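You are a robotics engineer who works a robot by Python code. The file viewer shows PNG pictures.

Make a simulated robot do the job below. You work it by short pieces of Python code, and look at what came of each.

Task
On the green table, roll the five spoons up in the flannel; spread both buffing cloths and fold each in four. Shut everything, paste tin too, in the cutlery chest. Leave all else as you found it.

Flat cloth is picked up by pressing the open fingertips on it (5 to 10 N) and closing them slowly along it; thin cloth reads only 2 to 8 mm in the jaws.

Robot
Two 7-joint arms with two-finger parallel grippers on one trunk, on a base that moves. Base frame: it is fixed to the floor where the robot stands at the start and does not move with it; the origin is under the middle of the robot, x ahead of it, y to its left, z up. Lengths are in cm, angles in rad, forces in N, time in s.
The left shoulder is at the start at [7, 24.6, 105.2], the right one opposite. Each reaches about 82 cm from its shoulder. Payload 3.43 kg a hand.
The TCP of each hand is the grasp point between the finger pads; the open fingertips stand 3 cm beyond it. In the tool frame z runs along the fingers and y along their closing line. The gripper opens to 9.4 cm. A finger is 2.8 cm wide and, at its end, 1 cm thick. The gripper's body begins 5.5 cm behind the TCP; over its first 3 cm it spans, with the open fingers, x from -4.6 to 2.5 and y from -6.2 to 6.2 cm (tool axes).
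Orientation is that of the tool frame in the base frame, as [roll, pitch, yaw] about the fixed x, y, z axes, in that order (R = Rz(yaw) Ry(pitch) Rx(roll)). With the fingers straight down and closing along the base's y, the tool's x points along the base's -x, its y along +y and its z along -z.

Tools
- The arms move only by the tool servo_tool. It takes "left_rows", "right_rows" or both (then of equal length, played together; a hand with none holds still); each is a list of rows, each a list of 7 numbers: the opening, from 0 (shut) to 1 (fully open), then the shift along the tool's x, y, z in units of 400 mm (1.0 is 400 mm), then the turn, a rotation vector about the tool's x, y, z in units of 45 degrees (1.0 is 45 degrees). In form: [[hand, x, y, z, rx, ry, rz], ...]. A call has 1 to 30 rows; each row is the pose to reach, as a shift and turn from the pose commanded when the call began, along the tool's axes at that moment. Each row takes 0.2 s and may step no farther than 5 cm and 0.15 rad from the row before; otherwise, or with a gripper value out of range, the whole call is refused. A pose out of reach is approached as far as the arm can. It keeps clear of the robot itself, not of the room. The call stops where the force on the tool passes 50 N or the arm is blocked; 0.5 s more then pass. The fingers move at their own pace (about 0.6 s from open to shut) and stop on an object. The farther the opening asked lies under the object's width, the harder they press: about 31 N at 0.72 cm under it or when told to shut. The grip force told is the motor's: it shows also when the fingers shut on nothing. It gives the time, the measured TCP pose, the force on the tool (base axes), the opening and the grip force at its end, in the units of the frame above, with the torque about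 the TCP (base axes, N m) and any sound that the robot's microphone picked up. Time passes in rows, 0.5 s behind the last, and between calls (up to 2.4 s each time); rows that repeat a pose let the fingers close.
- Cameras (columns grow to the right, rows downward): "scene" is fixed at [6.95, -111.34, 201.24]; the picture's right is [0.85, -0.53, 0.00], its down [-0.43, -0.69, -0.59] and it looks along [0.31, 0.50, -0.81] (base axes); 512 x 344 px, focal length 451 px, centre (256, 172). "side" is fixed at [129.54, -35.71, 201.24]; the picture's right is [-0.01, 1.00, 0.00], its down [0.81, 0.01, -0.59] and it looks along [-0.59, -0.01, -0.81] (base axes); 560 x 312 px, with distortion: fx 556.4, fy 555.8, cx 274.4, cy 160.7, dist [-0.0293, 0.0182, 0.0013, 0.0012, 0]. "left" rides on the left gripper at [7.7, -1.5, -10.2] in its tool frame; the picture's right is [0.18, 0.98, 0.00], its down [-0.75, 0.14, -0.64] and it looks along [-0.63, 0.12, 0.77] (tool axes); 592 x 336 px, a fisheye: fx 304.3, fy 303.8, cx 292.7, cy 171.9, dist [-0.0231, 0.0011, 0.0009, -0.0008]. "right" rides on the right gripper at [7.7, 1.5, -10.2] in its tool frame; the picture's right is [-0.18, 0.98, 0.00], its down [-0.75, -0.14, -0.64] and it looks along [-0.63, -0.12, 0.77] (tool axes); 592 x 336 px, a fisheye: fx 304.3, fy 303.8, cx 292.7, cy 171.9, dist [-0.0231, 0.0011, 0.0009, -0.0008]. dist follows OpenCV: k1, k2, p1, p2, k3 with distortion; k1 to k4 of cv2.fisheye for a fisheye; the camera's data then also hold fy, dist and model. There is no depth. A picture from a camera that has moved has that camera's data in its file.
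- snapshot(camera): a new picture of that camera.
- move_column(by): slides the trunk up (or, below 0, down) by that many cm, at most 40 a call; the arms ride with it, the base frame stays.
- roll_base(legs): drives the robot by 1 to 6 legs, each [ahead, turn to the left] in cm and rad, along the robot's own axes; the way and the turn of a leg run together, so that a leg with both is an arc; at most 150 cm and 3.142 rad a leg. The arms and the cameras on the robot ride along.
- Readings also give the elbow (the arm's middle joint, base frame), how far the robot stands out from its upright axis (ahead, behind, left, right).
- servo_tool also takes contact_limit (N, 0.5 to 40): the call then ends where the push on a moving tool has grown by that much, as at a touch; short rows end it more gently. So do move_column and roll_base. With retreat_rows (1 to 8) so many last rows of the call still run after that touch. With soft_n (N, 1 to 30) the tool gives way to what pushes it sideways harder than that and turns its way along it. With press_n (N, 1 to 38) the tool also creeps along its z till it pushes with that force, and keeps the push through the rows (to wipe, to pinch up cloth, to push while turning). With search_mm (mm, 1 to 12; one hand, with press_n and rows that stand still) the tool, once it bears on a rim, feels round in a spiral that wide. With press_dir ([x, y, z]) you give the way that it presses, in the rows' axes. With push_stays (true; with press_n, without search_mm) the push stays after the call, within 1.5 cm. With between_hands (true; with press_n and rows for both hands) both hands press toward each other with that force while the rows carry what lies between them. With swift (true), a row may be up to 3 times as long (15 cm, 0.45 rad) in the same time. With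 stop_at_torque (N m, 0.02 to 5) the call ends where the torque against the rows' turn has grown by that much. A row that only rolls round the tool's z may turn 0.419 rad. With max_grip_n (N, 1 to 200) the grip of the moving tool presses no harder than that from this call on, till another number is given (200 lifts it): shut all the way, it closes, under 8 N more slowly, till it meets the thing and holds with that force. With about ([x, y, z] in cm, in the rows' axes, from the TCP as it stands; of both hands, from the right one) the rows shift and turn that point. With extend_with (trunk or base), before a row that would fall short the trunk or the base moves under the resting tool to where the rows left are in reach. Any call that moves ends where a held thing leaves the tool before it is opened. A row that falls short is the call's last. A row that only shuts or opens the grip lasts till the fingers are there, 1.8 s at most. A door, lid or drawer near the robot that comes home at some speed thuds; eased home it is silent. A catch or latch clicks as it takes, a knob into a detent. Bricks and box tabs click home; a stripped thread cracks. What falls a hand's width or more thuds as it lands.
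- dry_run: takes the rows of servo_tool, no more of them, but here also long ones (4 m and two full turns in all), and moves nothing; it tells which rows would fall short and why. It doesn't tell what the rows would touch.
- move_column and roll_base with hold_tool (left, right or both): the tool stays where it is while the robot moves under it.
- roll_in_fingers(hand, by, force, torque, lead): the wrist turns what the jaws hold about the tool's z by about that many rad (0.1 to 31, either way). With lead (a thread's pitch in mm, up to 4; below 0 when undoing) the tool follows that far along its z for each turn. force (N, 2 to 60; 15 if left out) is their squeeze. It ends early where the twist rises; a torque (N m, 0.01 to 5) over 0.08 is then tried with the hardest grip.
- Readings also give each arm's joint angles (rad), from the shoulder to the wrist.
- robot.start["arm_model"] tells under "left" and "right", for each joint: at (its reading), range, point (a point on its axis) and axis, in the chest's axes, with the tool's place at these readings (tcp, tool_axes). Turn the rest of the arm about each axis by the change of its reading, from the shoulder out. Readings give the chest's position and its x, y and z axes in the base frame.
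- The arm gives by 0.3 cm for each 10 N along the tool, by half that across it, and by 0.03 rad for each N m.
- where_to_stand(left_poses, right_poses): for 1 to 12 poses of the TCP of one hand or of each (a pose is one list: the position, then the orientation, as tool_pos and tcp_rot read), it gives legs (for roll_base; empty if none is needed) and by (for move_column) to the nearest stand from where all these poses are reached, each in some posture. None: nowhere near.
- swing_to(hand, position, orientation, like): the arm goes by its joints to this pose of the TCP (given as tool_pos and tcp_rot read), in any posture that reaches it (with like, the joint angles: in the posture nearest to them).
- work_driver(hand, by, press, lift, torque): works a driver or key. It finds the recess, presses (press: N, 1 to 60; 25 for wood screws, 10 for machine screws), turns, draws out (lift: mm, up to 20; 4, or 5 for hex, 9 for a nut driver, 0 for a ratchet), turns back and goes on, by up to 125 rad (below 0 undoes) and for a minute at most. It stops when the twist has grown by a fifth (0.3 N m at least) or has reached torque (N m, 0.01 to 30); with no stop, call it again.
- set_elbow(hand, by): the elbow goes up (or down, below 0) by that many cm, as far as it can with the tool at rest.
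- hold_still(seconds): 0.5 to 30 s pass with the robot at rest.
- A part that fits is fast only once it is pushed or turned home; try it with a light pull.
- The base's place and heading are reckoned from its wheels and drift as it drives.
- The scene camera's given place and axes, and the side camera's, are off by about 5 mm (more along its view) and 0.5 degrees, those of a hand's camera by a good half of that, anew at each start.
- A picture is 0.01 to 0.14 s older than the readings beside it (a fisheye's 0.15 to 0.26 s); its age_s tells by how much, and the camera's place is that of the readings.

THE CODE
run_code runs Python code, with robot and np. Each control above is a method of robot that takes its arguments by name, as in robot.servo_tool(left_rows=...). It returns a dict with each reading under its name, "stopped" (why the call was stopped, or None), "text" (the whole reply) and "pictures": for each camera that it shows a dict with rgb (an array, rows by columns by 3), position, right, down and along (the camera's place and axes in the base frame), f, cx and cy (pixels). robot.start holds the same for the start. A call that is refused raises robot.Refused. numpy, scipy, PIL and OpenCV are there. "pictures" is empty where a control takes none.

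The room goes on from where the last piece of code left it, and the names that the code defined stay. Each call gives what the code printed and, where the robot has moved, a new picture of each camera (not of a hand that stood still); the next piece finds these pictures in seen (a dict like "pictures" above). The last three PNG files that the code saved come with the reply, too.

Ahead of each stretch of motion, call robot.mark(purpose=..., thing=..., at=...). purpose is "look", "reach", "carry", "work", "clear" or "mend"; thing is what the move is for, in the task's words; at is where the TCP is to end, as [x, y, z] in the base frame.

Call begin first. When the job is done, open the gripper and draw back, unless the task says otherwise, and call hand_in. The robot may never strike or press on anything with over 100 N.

Request:
begin()

```text
The code runs in /workdir/runs/start0.
t: 0.0
left_tool_pos: [58.14, -1.56, 110.28]
left_tcp_rot: [-3.142, 0.0, -3.142]
left_contact_force: [0.0, 0.0, 0.0]
left_wrist_torque: [0.0, 0.0, 0.0]
left_gripper_width: 9.41
left_grip_force: 0.0
left_joint angles: [2.026, -0.209, 1.504, 0.421, -0.279, -2.459, 1.627]
left_elbow: [32.0, 15.7, 117.3]
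right_tool_pos: [30.0, -44.78, 105.89]
right_tcp_rot: [3.142, 0.002, -3.14]
right_contact_force: [0.0, 0.0, 0.0]
right_wrist_torque: [0.0, 0.0, 0.0]
right_gripper_width: 9.41
right_grip_force: 0.1
right_joint angles: [1.288, 1.862, 2.435, 2.103, 0.003, -2.73, 1.545]
right_elbow: [1.4, -52.9, 109.2]
trunk travel left (down, up): [-63.2, 20.8]
robot x, y, heading: [-0.04, 0.13, -0.0]
stands out: [63.0, 27.0, 31.0, 60.0]
chest position: [0.01, -0.02, 105.23]
chest axes: [[1.0, 0.0, -0.0001], [0.0, 1.0, 0.0002], [0.0001, -0.0002, 1.0]]
at 0 s; pictures: scene, right, left, side
```

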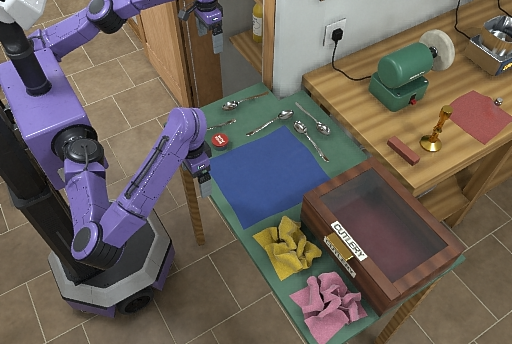

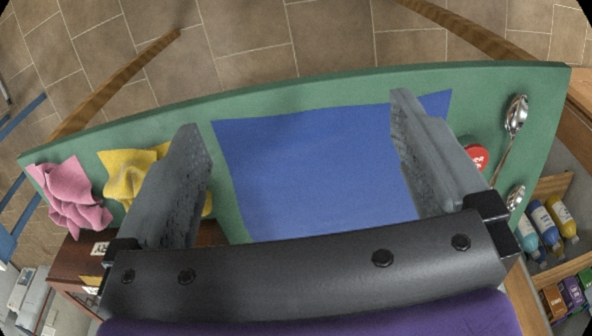

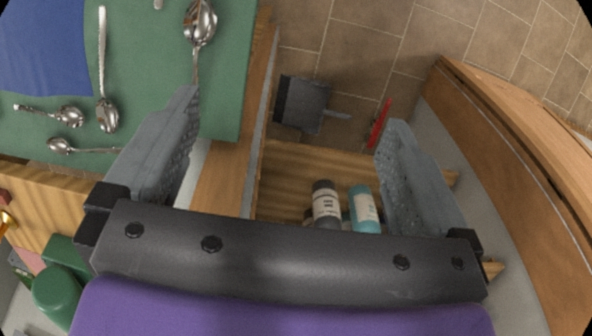

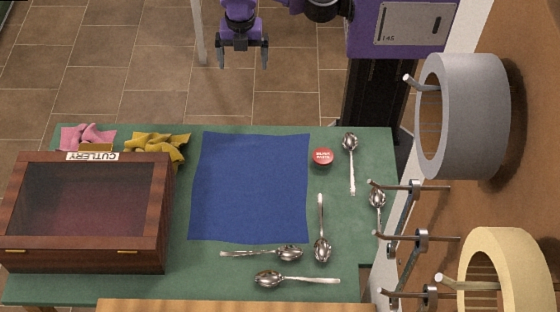

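```python
import numpy as np, cv2, os, json
from PIL import Image
print(os.getcwd())
S=robot.start
print([k for k in S.keys()])
for k,p in S['pictures'].items():
    print(k,{kk:(vv if kk!='rgb' else vv.shape) for kk,vv in p.items()})
print(S['arm_model'])
def save(img,name,scale=1,crop=None):
    if crop is not None:
        x0,y0,x1,y1=crop; img=img[y0:y1,x0:x1]
    im=cv2.resize(np.ascontiguousarray(img),None,fx=scale,fy=scale,interpolation=cv2.INTER_CUBIC)
    Image.fromarray(im).save(name)
save(S['pictures']['scene']['rgb'],'a.png',4,(170,70,490,344))
save(S['pictures']['side']['rgb'],'b.png',3,(0,100,440,312))
save(S['pictures']['right']['rgb'],'c.png',2.3)
```

```text
/workdir/runs/start0
['stopped', 'text', 't', 'left_tool_pos', 'left_tcp_rot', 'left_contact_force', 'left_wrist_torque', 'left_gripper_width', 'left_grip_force', 'left_joint angles', 'left_elbow', 'right_tool_pos', 'right_tcp_rot', 'right_contact_force', 'right_wrist_torque', 'right_gripper_width', 'right_grip_force', 'right_joint angles', 'right_elbow', 'trunk travel left (down, up)', 'robot x, y, heading', 'stands out', 'chest position', 'chest axes', 'pictures', 'arm_model']
scene {'position': array([   6.95, -111.34,  201.24]), 'right': array([ 0.8491, -0.5283,  0.    ]), 'down': array([-0.4279, -0.6877, -0.5865]), 'along': array([ 0.3098,  0.498 , -0.81  ]), 'f': 451.1, 'cx': 256.0, 'cy': 172.0, 'age_s': 0.098, 'rgb': (344, 512, 3)}
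right {'position': array([ 22.21, -43.31, 116.05]), 'right': array([1.822e-01, 9.833e-01, 5.000e-04]), 'down': array([ 0.7524, -0.1398,  0.6436]), 'along': array([ 0.633 , -0.1169, -0.7654]), 'f': 304.3, 'cx': 292.7, 'cy': 171.9, 'fy': 303.8, 'dist': array([-0.0231,  0.0011,  0.0009, -0.0008]), 'model': 'fisheye', 'age_s': 0.222, 'rgb': (336, 592, 3)}
left {'position': array([ 50.39,  -3.01, 120.46]), 'right': array([-1.856e-01,  9.826e-01,  8.000e-04]), 'down': array([0.753 , 0.1416, 0.6426]), 'along': array([ 0.6314,  0.1199, -0.7662]), 'f': 304.3, 'cx': 292.7, 'cy': 171.9, 'fy': 303.8, 'dist': array([-0.0231,  0.0011,  0.0009, -0.0008]), 'model': 'fisheye', 'age_s': 0.226, 'rgb': (336, 592, 3)}
side {'position': array([129.54, -35.71, 201.24]), 'right': array([-0.0147,  0.9999,  0.    ]), 'down': array([ 0.8099,  0.0119, -0.5865]), 'along': array([-0.5864, -0.0086, -0.8099]), 'f': 556.4, 'cx': 274.4, 'cy': 160.7, 'fy': 555.8, 'dist': array([-0.0293,  0.0182,  0.0013,  0.0012,  0.    ]), 'model': 'radial', 'age_s': 0.114, 'rgb': (312, 560, 3)}
{'left': {'at': [2.02685, -0.20892, 1.50482, 0.42062, -0.27925, -2.45917, 1.62665], 'range': [[-1.15192, 2.96706], [-0.40143, 2.56563], [-2.56563, 2.56563], [0.03491, 2.51327], [-2.86234, 2.86234], [-2.86234, 2.86234], [-3.00197, 3.00197]], 'point': [[6.99, 17.73, 0.0], [6.99, 24.65, 0.0], [14.62, 22.85, 3.75], [31.95, 15.75, 12.03], [41.34, 11.85, 16.52], [58.12, -1.51, 24.07], [58.12, -1.52, 18.57]], 'axis': [[0.0, -1.0, 0.0002], [-0.4405, 0.0002, 0.8978], [-0.8783, 0.2073, -0.4309], [0.4518, 0.0643, -0.8898], [-0.7377, 0.5878, -0.3321], [-0.8648, 0.048, 0.4999], [-0.0003, 0.0001, 1.0]], 'slides': [False, False, False, False, False, False, False], 'tcp': [58.12, -1.52, 5.07], 'tool_axes': [[-1.0, -0.0006, -0.0003], [-0.0006, 1.0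, -0.0001], [0.0003, -0.0001, -1.0]]}, 'right': {'at': [1.2877, 1.86209, 2.43439, 2.10365, 0.00419, -2.72935, 1.54427], 'range': [[-1.15192, 2.96706], [-0.40143, 2.56563], [-2.56563, 2.56563], [0.03491, 2.51327], [-2.86234, 2.86234], [-2.86234, 2.86234], [-3.00197, 3.00197]], 'point': [[6.99, -17.69, 0.01], [6.99, -24.61, 0.01], [4.59, -32.93, 0.71], [1.41, -52.89, 3.99], [10.89, -52.13, 9.72], [29.94, -44.72, 19.69], [29.95, -44.72, 14.19]], 'axis': [[0.0, -1.0, 0.0002], [-0.2792, -0.0002, -0.9602], [-0.2757, -0.9579, 0.0804], [-0.5178, 0.2184, 0.8272], [0.8377, 0.326, 0.4383], [0.8667, -0.0227, -0.4984], [0.0021, -0.001, -1.0]], 'slides': [False, False, False, False, False, False, False], 'tcp': [29.98, -44.74, 0.69], 'tool_axes': [[-1.0, -0.0009, -0.0021], [-0.0009, 1.0, -0.001], [0.0021, -0.001, -1.0]]}}
at 0 s; pictures: a.png, b.png, c.png
```

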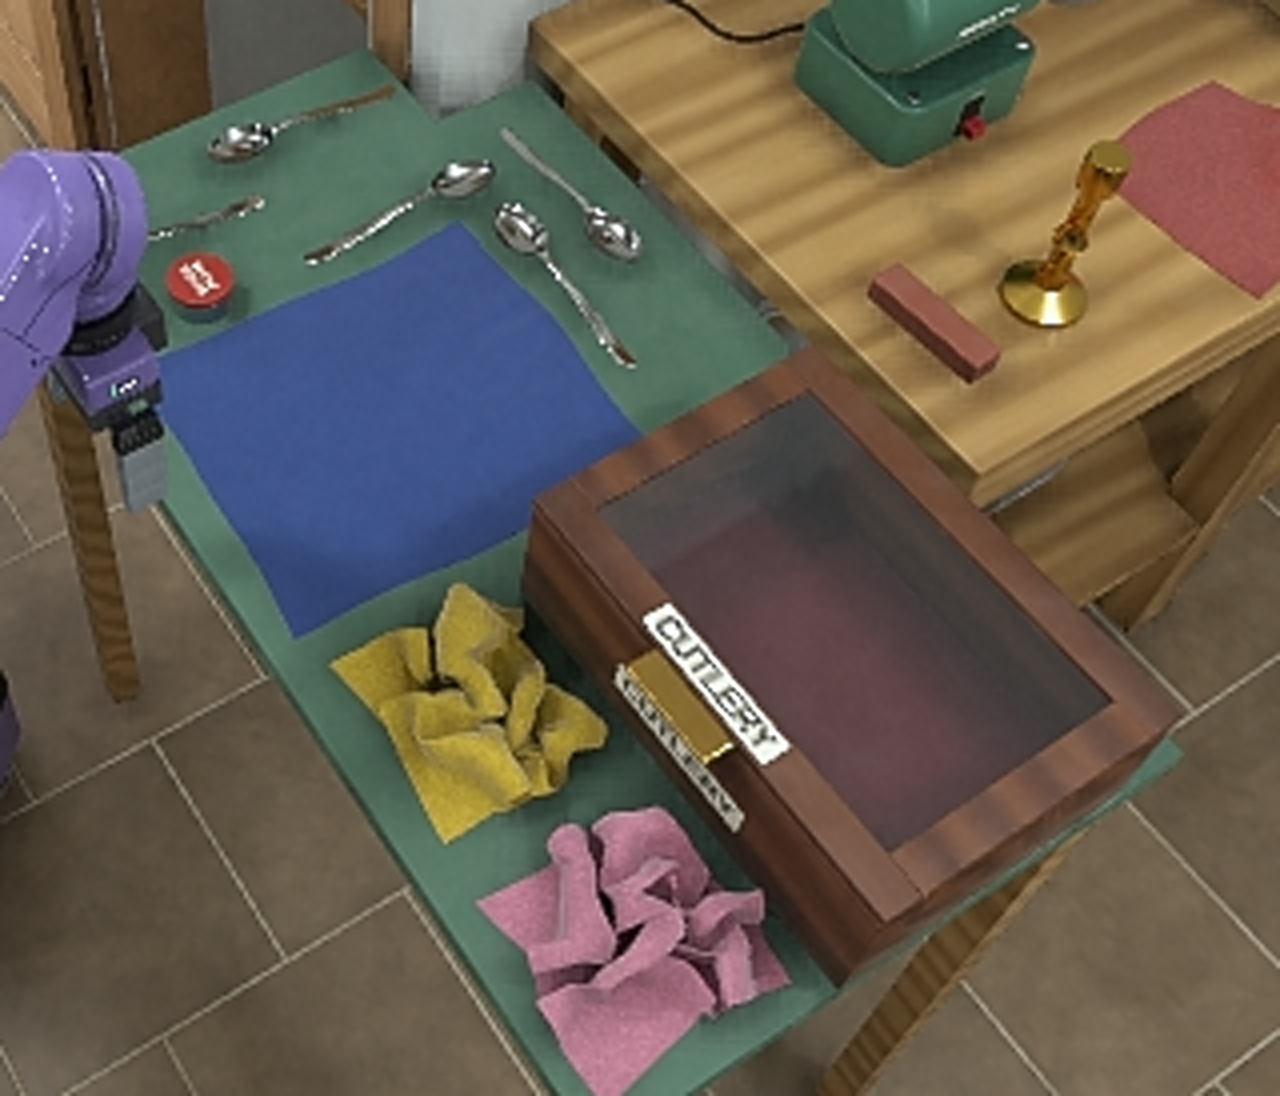

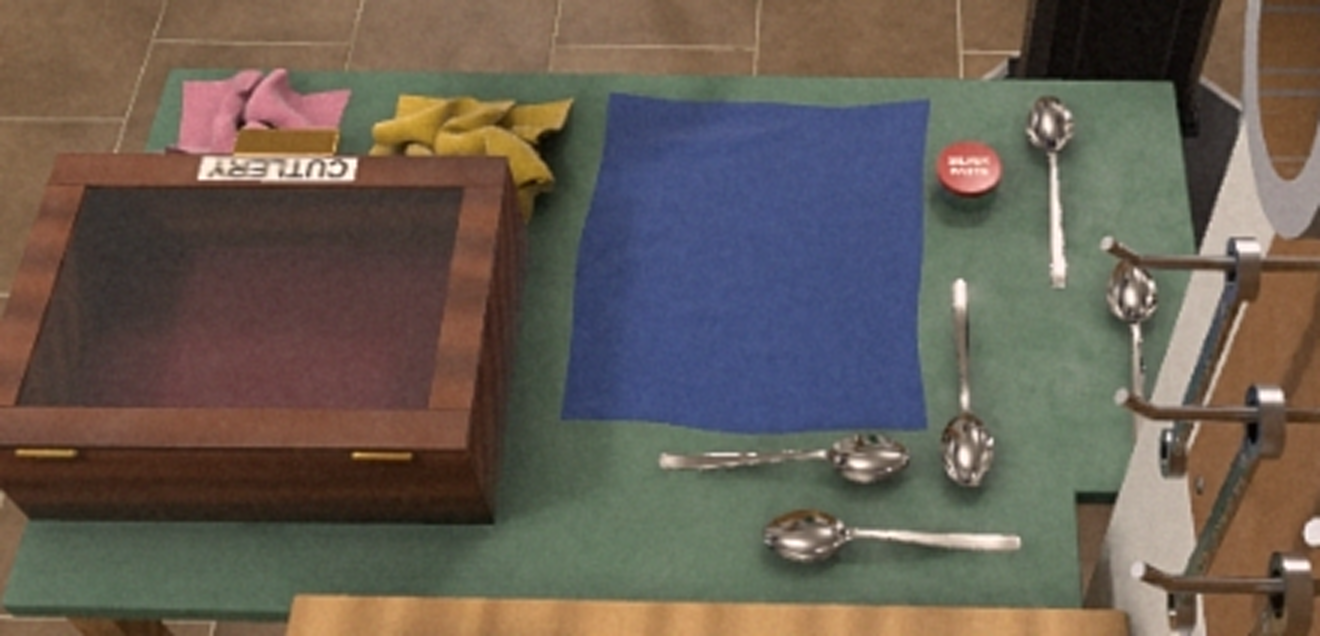

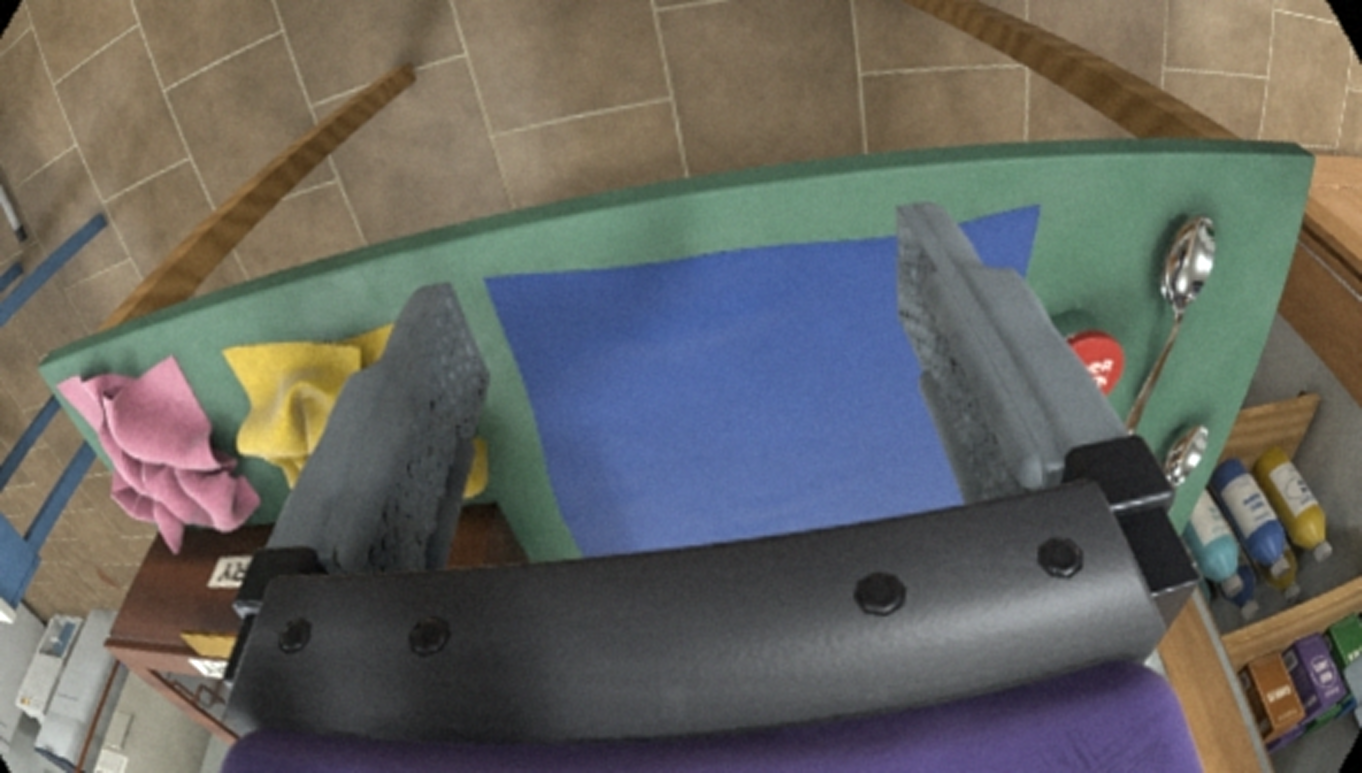

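```python
from scipy.spatial.transform import Rotation as Rot
def ray(p,u,v):
    f=p['f'];fy=p.get('fy',f);m=p.get('model')
    K=np.array([[f,0,p['cx']],[0,fy,p['cy']],[0,0,1.]])
    pt=np.array([[[u,v]]],dtype=np.float64)
    if m=='fisheye':
        xd=(u-p['cx'])/f;yd=(v-p['cy'])/fy; rd=np.hypot(xd,yd); th=rd;k=p['dist']
        for i in range(20):
            th=rd/(1+k[0]*th**2+k[1]*th**4+k[2]*th**6+k[3]*th**8)
        s=np.sin(th)/max(rd,1e-9)
        d=xd*s*p['right']+yd*s*p['down']+np.cos(th)*p['along']
    else:
        if m=='radial': x,y=cv2.undistortPoints(pt,K,np.array(p['dist']))[0,0]
        else: x,y=(u-p['cx'])/f,(v-p['cy'])/fy
        d=x*p['right']+y*p['down']+p['along']
    return np.array(p['position'],float),d/np.linalg.norm(d)
def proj(p,P):
    P=np.atleast_2d(np.array(P,float))-p['position']
    x=P@p['right'];y=P@p['down'];z=P@p['along']
    f=p['f'];fy=p.get('fy',f);m=p.get('model')
    if m=='fisheye':
        r=np.hypot(x,y);th=np.arctan2(r,z);k=p['dist']
        td=th*(1+k[0]*th**2+k[1]*th**4+k[2]*th**6+k[3]*th**8)
        a=x/np.maximum(r,1e-9)*td;b=y/np.maximum(r,1e-9)*td
    else:
        a=x/z;b=y/z
        if m=='radial':
            k1,k2,p1,p2,k3=p['dist'];r2=a*a+b*b;c=1+k1*r2+k2*r2**2+k3*r2**3
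            a,b=a*c+2*p1*a*b+p2*(r2+2*a*a),b*c+p1*(r2+2*b*b)+2*p2*a*b
    return np.stack([f*a+p['cx'],fy*b+p['cy']],-1)
def onz(p,u,v,z):
    o,d=ray(p,u,v);return o+d*(z-o[2])/d[2]
def tri(*obs):
    A=np.zeros((3,3));b=np.zeros(3);R=[]
    for p,u,v in obs:
        o,d=ray(p,u,v);M=np.eye(3)-np.outer(d,d);A+=M;b+=M@o;R.append((o,M))
    X=np.linalg.solve(A,b)
    return X.round(2),[round(float(np.linalg.norm(M@(X-o))),2) for o,M in R]
P0=S['pictures']
sc=lambda x,y:(P0['scene'],170+(x+.5)/4-.5,70+(y+.5)/4-.5)
sd=lambda x,y:(P0['side'],(x+.5)/3-.5,100+(y+.5)/3-.5)
rr=lambda x,y:(P0['right'],(x+.5)/2.3-.5,(y+.5)/2.3-.5)
print('fl near right',tri(sc(296,638),sd(610,94),rr(485,279)))
print('fl near left',tri(sd(930,99),rr(1040,205)))
print('fl far left',tri(sc(459,222),sd(927,429),(P0['left'],94,96)))
print('table near left',tri(sd(1172,82),rr(1313,156)))
print('table near right',tri(sd(172,69),rr(40,367)))
print('table far right',tri(sd(5,608),sc(1184,752)))
print('table far left',tri(sd(1080,608),sc(531,83)))
print('chest top near left',tri(sd(508,157),sc(534,499)))
print('chest top near right',tri(sd(57,154),sc(887,921)))
print('chest top far left',tri(sd(467,447),sc(806,349)))
print('chest bottom near left',tri(rr(497,504),sc(522,598)))
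print('tin top',tri(sd(968,167),sc(200,278)))
print('tab',tri(sd(238,129),sc(708,762)),tri(sd(339,130),sc(624,664)))
save(P0['left']['rgb'],'c.png',2.3)
```

```text
fl near right (array([ 37.2 , -55.93,  86.51]), [0.22, 0.16, 0.3])
fl near left (array([ 37.48, -27.75,  86.9 ]), [0.02, 0.02])
fl far left (array([ 69.76, -28.59,  86.01]), [0.21, 0.33, 0.4])
table near left (array([35.07, -6.34, 86.48]), [0.2, 0.2])
table near right (array([ 34.88, -95.5 ,  86.48]), [0.25, 0.25])
table far right (array([ 84.94, -95.97,  85.82]), [0.11, 0.11])
table far left (array([ 84.13, -18.39,  86.59]), [0.39, 0.39])
chest top near left (array([ 53.1 , -61.24,  98.53]), [0.08, 0.08])
chest top near right (array([ 53.44, -96.16,  98.82]), [0.02, 0.02])
chest top far left (array([ 77.55, -60.96,  98.09]), [0.03, 0.03])
chest bottom near left (array([ 53.55, -61.39,  85.93]), [0.57, 0.57])
tin top (array([ 46.69, -25.01,  89.25]), [0.1, 0.1])
tab (array([ 50.86, -82.7 ,  98.78]), [0.12, 0.12]) (array([ 50.68, -74.66,  98.67]), [0.03, 0.03])
at 0 s; pictures: c.png
```

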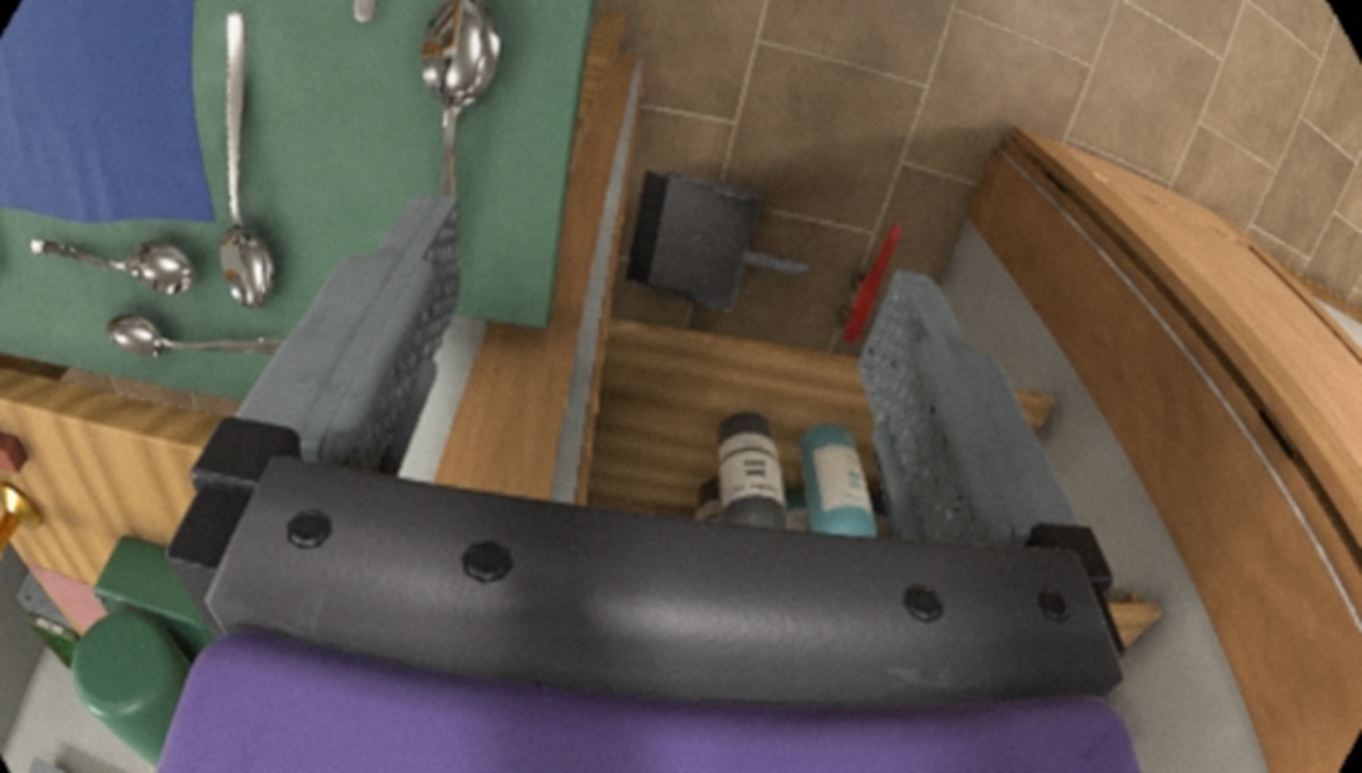

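```python
ZT=86.3
def rect(p,z=None,xr=(28,92),yr=(-102,0),s=12,grid=5,name=None):
    # picture: up = +x, left = +y
    z=ZT if z is None else z
    H=int((xr[1]-xr[0])*s);W=int((yr[1]-yr[0])*s)
    X=xr[1]-(np.arange(H)+.5)/s;Y=yr[1]-(np.arange(W)+.5)/s
    XX,YY=np.meshgrid(X,Y,indexing='ij')
    P=np.stack([XX.ravel(),YY.ravel(),np.full(XX.size,z)],1)
    uv=proj(p,P).astype(np.float32).reshape(H,W,2)
    im=cv2.remap(np.ascontiguousarray(p['rgb']),uv[...,0],uv[...,1],cv2.INTER_CUBIC)
    if grid:
        ov=im.copy()
        for x in np.arange(np.ceil(xr[0]/grid)*grid,xr[1],grid):
            r=int((xr[1]-x)*s);cv2.line(ov,(0,r),(W,r),(255,255,255),1)
        for y in np.arange(np.ceil(yr[0]/grid)*grid,yr[1],grid):
            c=int((yr[1]-y)*s);cv2.line(ov,(c,0),(c,H),(255,255,255),1)
        im=cv2.addWeighted(ov,.25,im,.75,0)
        for x in np.arange(np.ceil(xr[0]/grid)*grid,xr[1],grid):
            r=int((xr[1]-x)*s);cv2.putText(im,'%g'%x,(2,r-2),0,.42,(255,255,0),1)
        for y in np.arange(np.ceil(yr[0]/grid)*grid,yr[1],grid):
            c=int((yr[1]-y)*s);cv2.putText(im,'%g'%y,(c+2,12),0,.42,(255,255,0),1)
    if name: Image.fromarray(im).save(name)
    return im
rect(P0['scene'],name='a.png');rect(P0['side'],name='b.png')
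save(P0['scene']['rgb'],'c.png',2.5)
```

```text
at 0 s; pictures: a.png, b.png, c.png
```

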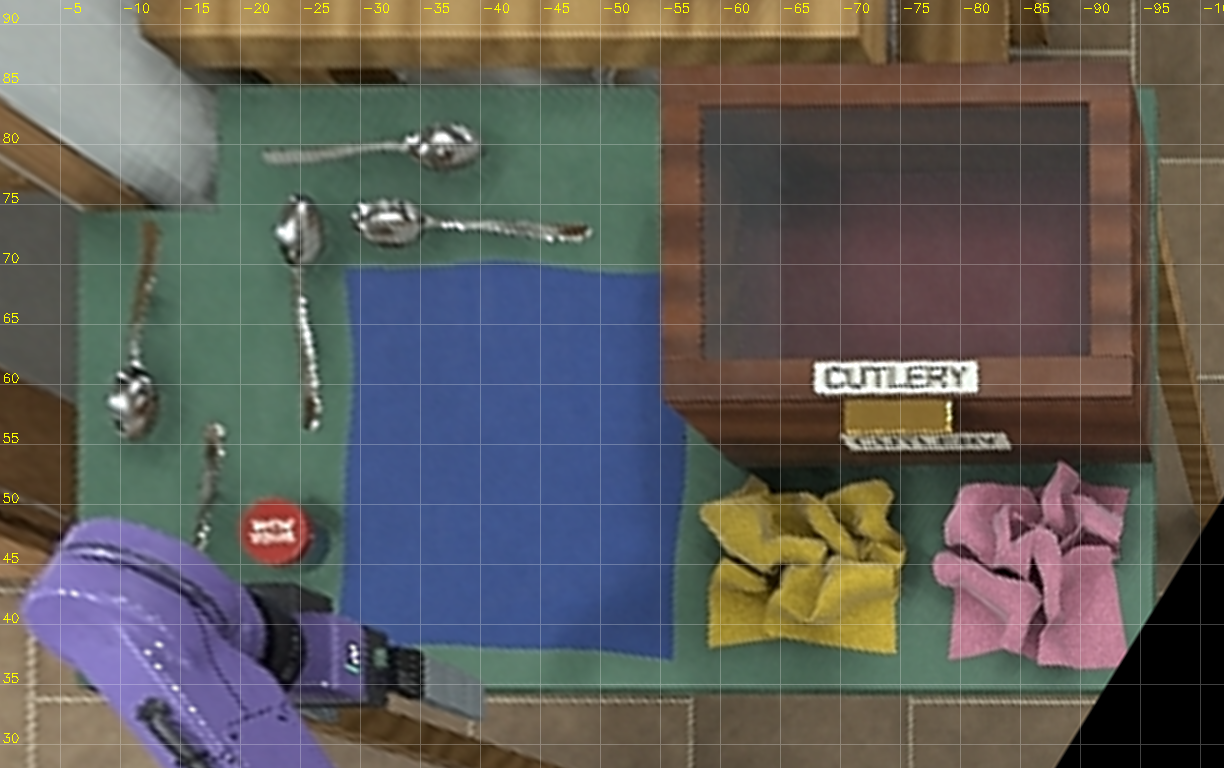

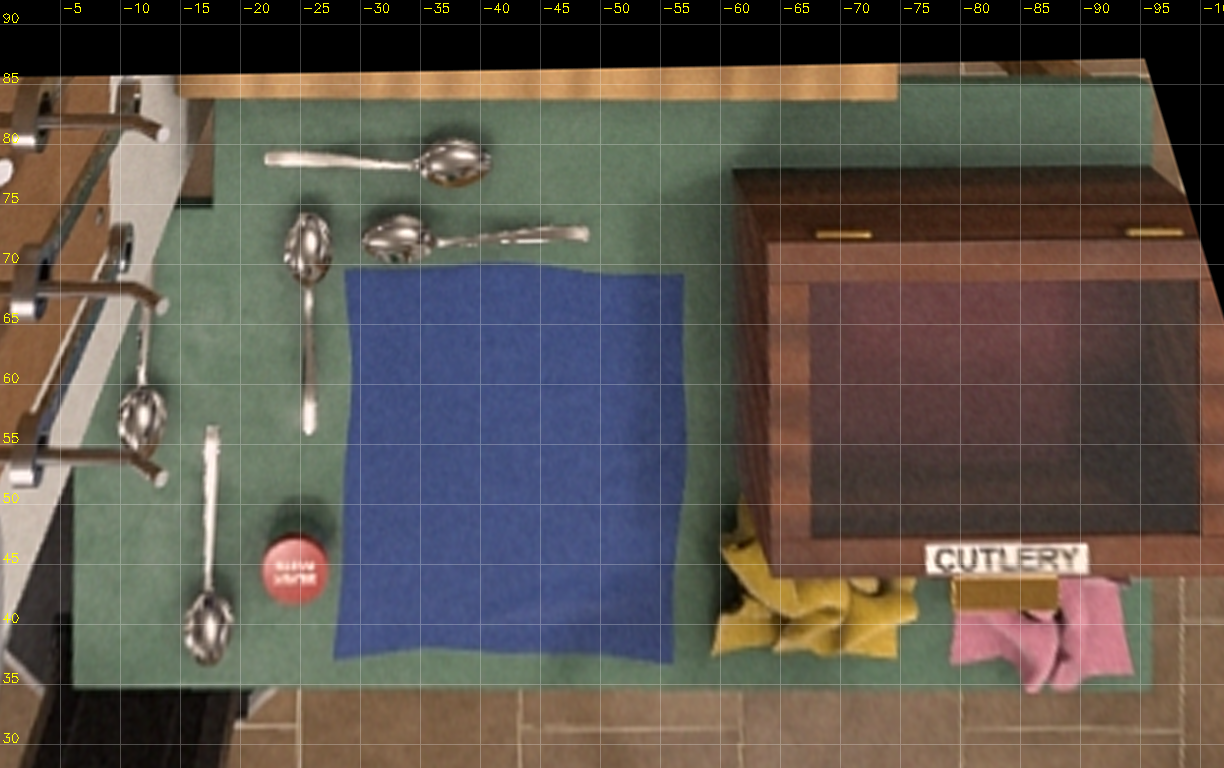

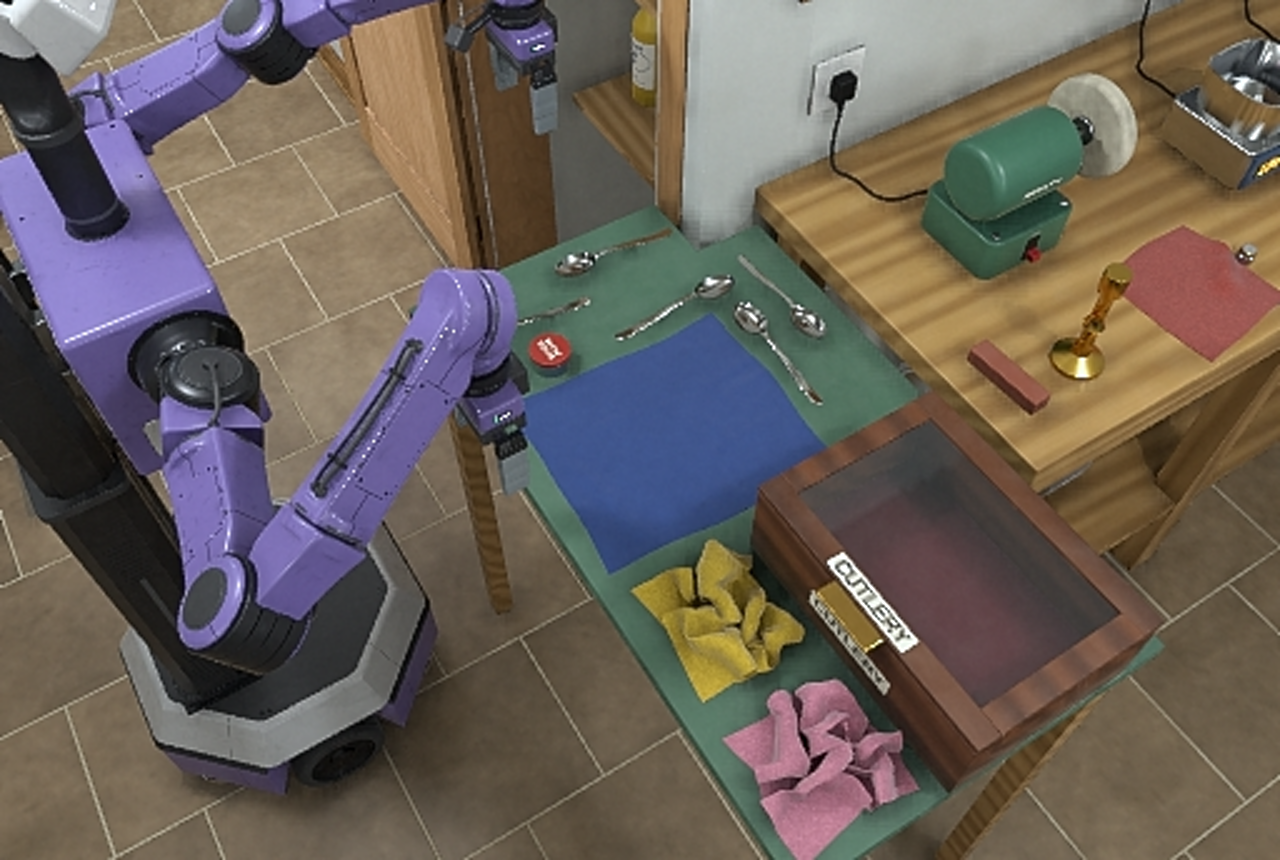

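```python
print('pole foot',onz(P0['side'],203,65,0))
print('table leg L foot',onz(P0['scene'],201,244,0),' R foot',onz(*rr(408,72),0))
print('blue feet',onz(*rr(103,218),0),onz(*rr(18,268),0),onz(*rr(20,235),0))
for uv in [(0,344),(0,0),(280,344)]: print('scene floor',uv,onz(P0['scene'],*uv,0))
for uv in [(0,0),(340,0),(0,120)]: print('side floor',uv,onz(P0['side'],*uv,0))
save(P0['side']['rgb'],'a.png',2.4)
rect(P0['scene'],z=0,xr=(-60,120),yr=(-130,70),s=5,grid=10,name='b.png')
rect(P0['side'],z=0,xr=(-130,60),yr=(-150,60),s=5,grid=10,name='c.png')
AM=S['arm_model']
def fk(hand,q):
    m=AM[hand];R=np.eye(3);t=np.zeros(3);pts=[];axs=[]
    for i in range(7):
        a=np.array(m['axis'][i]);a=a/np.linalg.norm(a);p=np.array(m['point'][i])
        pts.append(R@p+t);axs.append(R@a)
        Ri=Rot.from_rotvec(a*(q[i]-m['at'][i])).as_matrix()
        t=t+R@(p-Ri@p);R=R@Ri
    T=np.array(m['tool_axes']).T
    return R@np.array(m['tcp'])+t,R@T,np.array(pts),np.array(axs)
for h in('left','right'):
    p,R,pts,axs=fk(h,AM[h]['at']);print(h,p,np.linalg.norm(pts[3]-pts[1]),np.linalg.norm(pts[5]-pts[3]))
    for j4 in (0.035,0.5,1,1.5,2,2.5):
        q=np.array(AM[h]['at']);q[3]=j4;pts=fk(h,q)[2];print(j4,np.linalg.norm(pts[5]-pts[1]).round(1),end='; ')
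    print()
```

```text
pole foot [-76.13886459 -75.26371959   0.        ]
table leg L foot [ 37.67838959 -10.53219792   0.        ]  R foot [ 38.03089674 -92.73931673   0.        ]
blue feet [  41.13162855 -180.97213815    0.        ] [  41.3170894 -227.0159483    0.       ] [ 3.35026126e+01 -2.17769349e+02  1.42108547e-14]
scene floor (0, 344) [-58.31497333  -7.06278198   0.        ]
scene floor (0, 0) [  3.89159143 252.45436731   0.        ]
scene floor (280, 344) [ 44.29619645 -70.90624093   0.        ]
side floor (0, 0) [-127.64895241 -196.61309347    0.        ]
side floor (340, 0) [-129.40834481   -2.33527043    0.        ]
side floor (0, 120) [ -38.27340122 -168.75361862    0.        ]
left [58.12 -1.52  5.07] 29.10210473488129 33.581812041639445
0.035 62.5; 0.5 61.9; 1 57.7; 1.5 49.8; 2 38.9; 2.5 25.7; 
right [ 29.98 -44.74   0.69] 29.098714748249623 33.573796329876075
0.035 62.5; 0.5 61.9; 1 57.6; 1.5 49.8; 2 38.9; 2.5 25.7;
at 0 s; pictures: a.png, b.png, c.png
```

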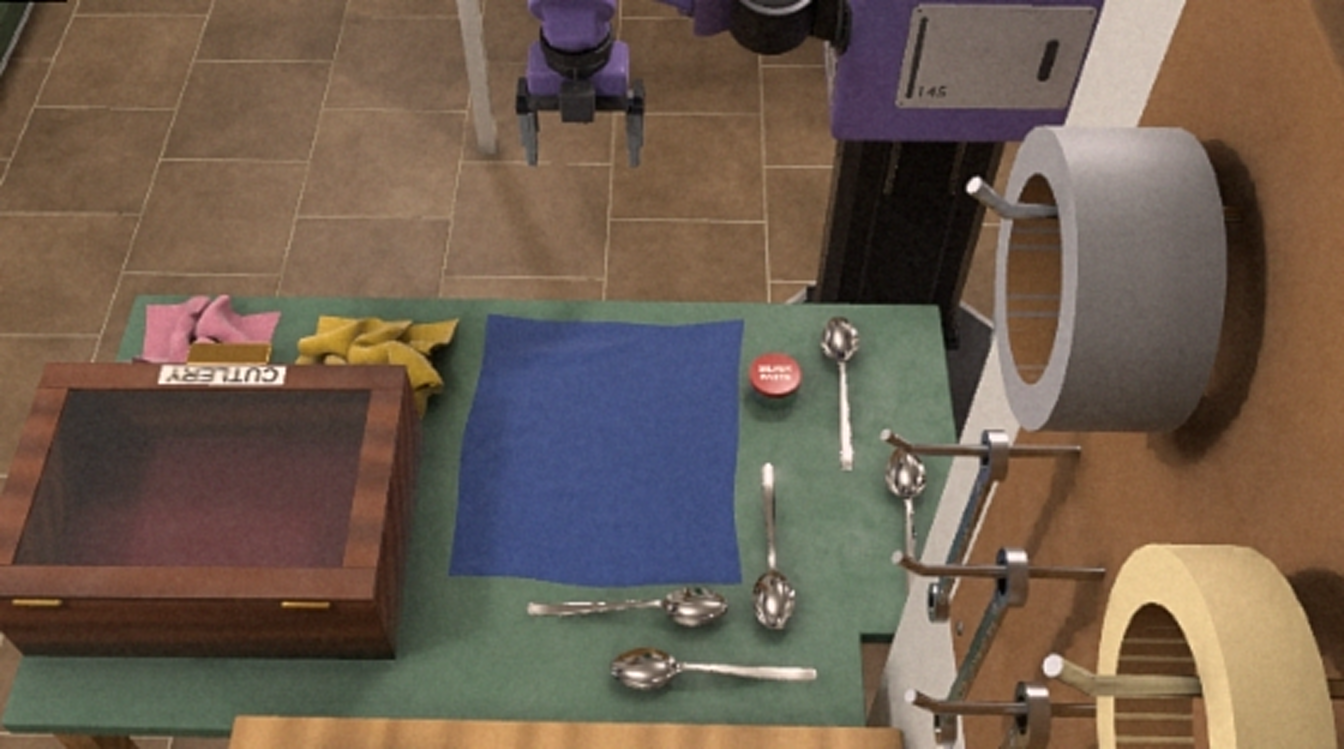

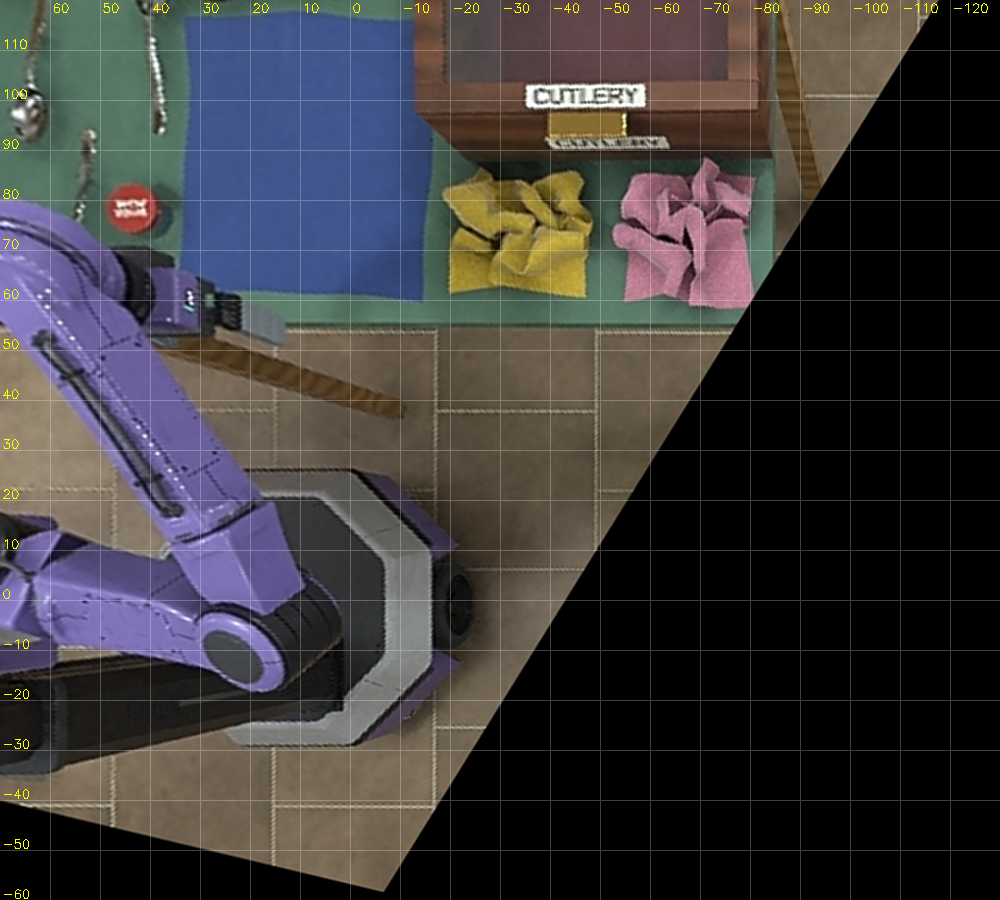

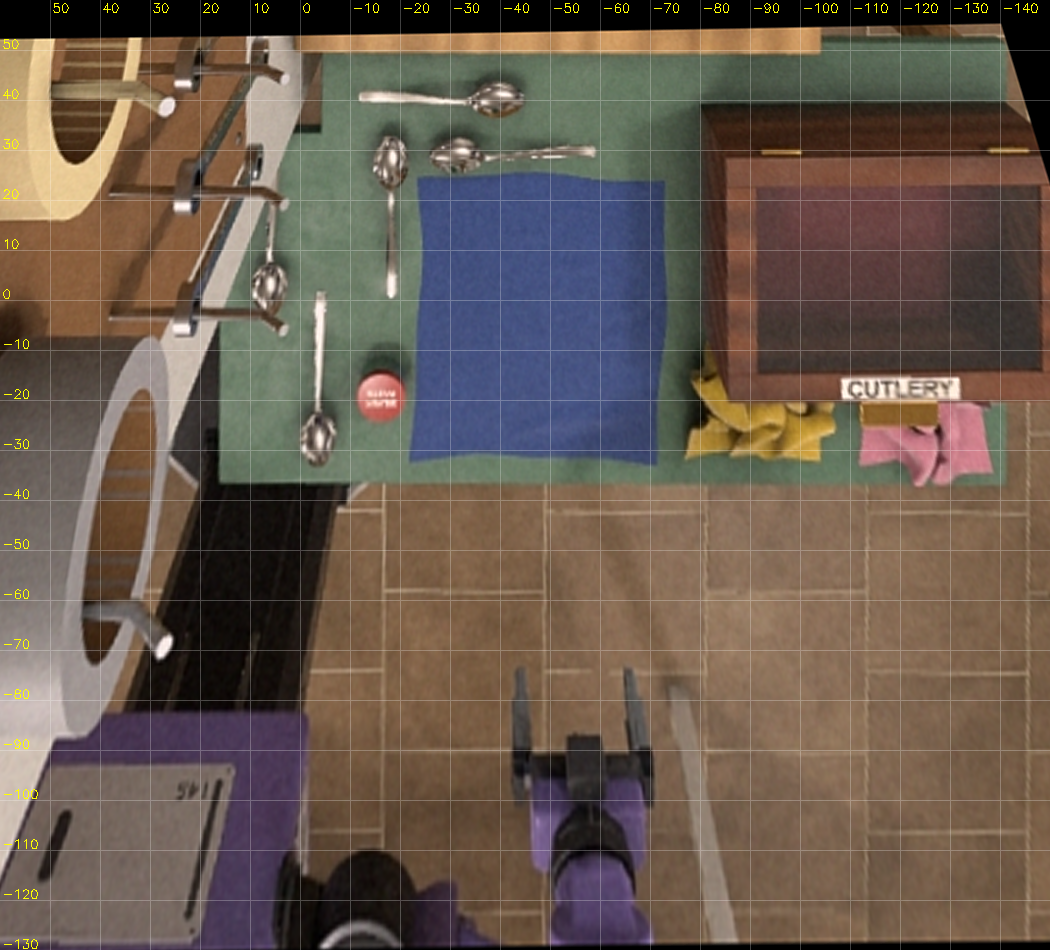

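```python
from scipy.optimize import least_squares
def Rh(psi,lean=0,ldir=0):
    """tool down, tool x (camera side) at azimuth psi deg; then the wrist leans by lean deg toward azimuth ldir"""
    a=np.radians(psi);x=np.array([np.cos(a),np.sin(a),0]);z=np.array([0,0,-1.]);R=np.stack([x,np.cross(z,x),z],1)
    b=np.radians(ldir);ax=np.array([-np.sin(b),np.cos(b),0])
    return Rot.from_rotvec(ax*np.radians(lean)).as_matrix()@R
def ik(hand,p,R,chest,q0=None,n=6):
    rg=np.array(AM[hand]['range']);best=None;rs=np.random.RandomState(0)
    pl=np.array(p,float)-np.array(chest,float)
    for i in range(n):
        q=np.array(AM[hand]['at'] if q0 is None else q0,float)
        if i: q=q+rs.randn(7)*.5
        q=np.clip(q,rg[:,0]+.06,rg[:,1]-.06)
        def f(q):
            a,B,pts,_=fk(hand,q)
            return np.r_[(a-pl),20*Rot.from_matrix(B@R.T).as_rotvec(),0.02*(q-rg.mean(1))]
        r=least_squares(f,q,bounds=(rg[:,0]+.05,rg[:,1]-.05),max_nfev=60)
        e=np.linalg.norm(r.fun[:6])
        if best is None or e<best[0]-.01: best=(e,r.x)
        if e<.05: break
    return round(best[0],2),best[1].round(2),(fk(hand,best[1])[2][3]+chest).round(0)
tests=[('left',[79,-32.5,89.6],Rh(90)),('left',[79,-32.5,89.6],Rh(90,-12)),('left',[72.5,-37.8,89.6],Rh(90)),('left',[63,-11.8,89.6],Rh(180)),('left',[45,-17.4,89.6],Rh(180)),
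('left',[49,-35,89],Rh(90,-50)),('left',[50,-35,90],Rh(90,55)),('right',[49,-49,89],Rh(270,-50)),('right',[50,-49,90],Rh(270,55)),('left',[38,-35,89],Rh(90)),('right',[38,-49,89],Rh(270))]
for chest in ([12,-48,118],[6,-48,124]):
    print(chest)
    for h,p,R in tests: print(h,p,*ik(h,p,R,np.array(chest,float)))
o,d=ray(P0['side'],347,58)
for y in(-11,-12,-13): print(o+d*(y-o[1])/d[1])
print(tri((P0['side'],347,58),(P0['scene'],108,167)))
```

```text
[12, -48, 118]
left [79, -32.5, 89.6] 0.0 [ 1.51  0.16  1.28  0.59 -0.87 -1.61 -0.67] [ 48. -22. 115.]
left [79, -32.5, 89.6] 0.0 [ 1.65  0.32  1.08  1.   -1.04 -1.24 -0.57] [ 47. -17. 119.]
left [72.5, -37.8, 89.6] 0.0 [ 1.55  0.32  1.31  1.11 -1.   -1.58 -0.32] [ 47. -17. 117.]
left [63, -11.8, 89.6] 0.0 [ 2.14  0.91  0.52  1.67 -0.91 -1.16  0.79] [ 36.  -1. 126.]
left [45, -17.4, 89.6] 0.0 [ 1.86  1.56  0.93  2.41 -1.36 -1.6   1.35] [ 22.   6. 117.]
left [49, -35, 89] 0.98 [ 2.29 -0.35  0.45  2.46 -2.18 -1.33  1.95] [ 41. -35. 134.]
left [50, -35, 90] 0.0 [ 1.55  0.48  1.1   1.44 -0.04 -2.15 -0.  ] [ 46. -12. 116.]
right [49, -49, 89] 0.0 [ 1.25  0.35  1.21  2.24 -2.12 -2.22  1.18] [ 45. -80. 108.]
right [50, -49, 90] 0.0 [ 1.53  0.12  1.09  1.2   0.07 -2.07  0.02] [ 48. -74. 115.]
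left [38, -35, 89] 1.7 [ 2.05  0.56  0.76  2.46 -1.36 -1.11  0.48] [ 43. -10. 128.]
right [38, -49, 89] 0.0 [ 1.27  0.42  1.44  2.27 -1.34 -1.9   0.91] [ 45. -82. 109.]
[6, -48, 124]
left [79, -32.5, 89.6] 4.23 [ 1.35 -0.03  1.4   0.19 -1.07 -1.4  -0.94] [ 41. -27. 117.]
left [79, -32.5, 89.6] 1.53 [ 1.34 -0.04  1.36  0.19 -1.14 -1.24 -0.97] [ 41. -27. 117.]
left [72.5, -37.8, 89.6] 0.33 [ 1.37 -0.14  1.08  0.19 -0.71 -1.52 -0.81] [ 40. -30. 117.]
left [63, -11.8, 89.6] 0.0 [ 1.82  0.72  0.66  1.29 -0.81 -1.1   0.62] [ 36.  -6. 127.]
left [45, -17.4, 89.6] 0.0 [ 1.6   1.3   1.06  2.12 -1.45 -1.36  1.25] [ 23.   4. 123.]
left [49, -35, 89] 0.0 [ 1.72  0.44  0.62  2.22 -2.47 -1.56  1.26] [ 40. -12. 126.]
left [50, -35, 90] 0.0 [ 1.45  0.2   0.93  0.92  0.11 -2.25 -0.22] [ 41. -20. 119.]
right [49, -49, 89] 0.0 [ 1.3   0.32  1.09  1.99 -2.33 -1.83  1.04] [ 40. -79. 115.]
right [50, -49, 90] 0.0 [ 1.35 -0.22  0.78  0.47  0.46 -2.4  -0.11] [ 40. -64. 116.]
left [38, -35, 89] 0.0 [ 1.54  0.79  1.05  2.27 -1.57 -1.39  0.39] [ 35.  -5. 122.]
right [38, -49, 89] 0.0 [ 1.1   0.44  1.48  2.04 -1.5  -1.83  0.63] [ 37. -82. 111.]
[-22.71567733 -11.          56.60636572]
[-16.55397448 -12.          62.45960871]
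[-10.39227163 -13.          68.3128517 ]
(array([ 11.91, -16.69,  89.39]), [0.11, 0.11])
at 0 s; pictures: none, as the robot has not moved
```

```python
ST=dict(S)
def upd(r,pr=True):
    for k,v in r.items():
        if k!='pictures': ST[k]=v
    if pr:
        print('t',r.get('t'),'stopped:',r.get('stopped'))
        for h in('left','right'):
            if h+'_tool_pos' in r: print(' ',h,r[h+'_tool_pos'],r[h+'_tcp_rot'],'F',r.get(h+'_contact_force'),'w',r.get(h+'_gripper_width'),'g',r.get(h+'_grip_force'),'q',np.round(r.get(h+'_joint angles'),2),'el',r.get(h+'_elbow'))
    return r
robot.mark(purpose='reach',thing='spoons',at=[70,-49.5,123])
r=upd(robot.move_column(by=13))
a=np.arctan2(48,12)
r=upd(robot.roll_base(legs=[[0,-a],[float(np.hypot(48,12)),0],[0,a]]))
print(r['text'])
```

```text
t 2.3 stopped: None
  left [58.19, -1.63, 123.22] [3.14, 0.0, -3.142] F [-0.9, 0.2, -0.8] w 9.41 g 0.1 q [ 2.02 -0.21  1.52  0.42 -0.29 -2.46  1.63] el [32.0, 15.8, 130.3]
  right [30.04, -44.87, 118.82] [3.142, 0.002, 3.142] F [0.1, 0.2, -0.6] w 9.41 g 0.1 q [ 1.3   1.86  2.42  2.1  -0.   -2.72  1.54] el [1.4, -52.9, 122.2]
t 11.9 stopped: None
  left [70.81, -49.22, 123.25] [3.142, 0.0, -3.135] F [-0.1, 0.3, -0.2] w 9.41 g 0.2 q [ 2.02 -0.2   1.51  0.44 -0.29 -2.45  1.63] el [44.6, -31.9, 130.3]
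  right [42.96, -92.65, 118.83] [-3.142, 0.002, -3.133] F [0.1, 0.1, -0.1] w 9.41 g 0.1 q [ 1.3   1.86  2.42  2.11 -0.   -2.72  1.54] el [14.4, -100.9, 122.2]
t: 11.9
left_tool_pos: [70.81, -49.22, 123.25]
left_tcp_rot: [3.142, 0.0, -3.135]
left_contact_force: [-0.1, 0.3, -0.2]
left_wrist_torque: [-0.04, -0.01, 0.0]
left_gripper_width: 9.41
left_grip_force: 0.2
left_joint angles: [2.025, -0.201, 1.51, 0.436, -0.286, -2.454, 1.628]
left_elbow: [44.6, -31.9, 130.3]
right_tool_pos: [42.96, -92.65, 118.83]
right_tcp_rot: [-3.142, 0.002, -3.133]
right_contact_force: [0.1, 0.1, -0.1]
right_wrist_torque: [0.0, 0.02, 0.0]
right_gripper_width: 9.41
right_grip_force: 0.1
right_joint angles: [1.295, 1.864, 2.424, 2.107, -0.003, -2.721, 1.538]
right_elbow: [14.4, -100.9, 122.2]
trunk travel left (down, up): [-76.3, 7.7]
robot x, y, heading: [12.42, -48.25, 0.007]
stands out: [63.0, 27.0, 31.0, 60.0]
chest position: [12.67, -48.1, 118.31]
chest axes: [[1.0, 0.0068, 0.0001], [-0.0068, 1.0, 0.0006], [-0.0001, -0.0006, 1.0]]
at 12 s; pictures: scene, right, left, side
```

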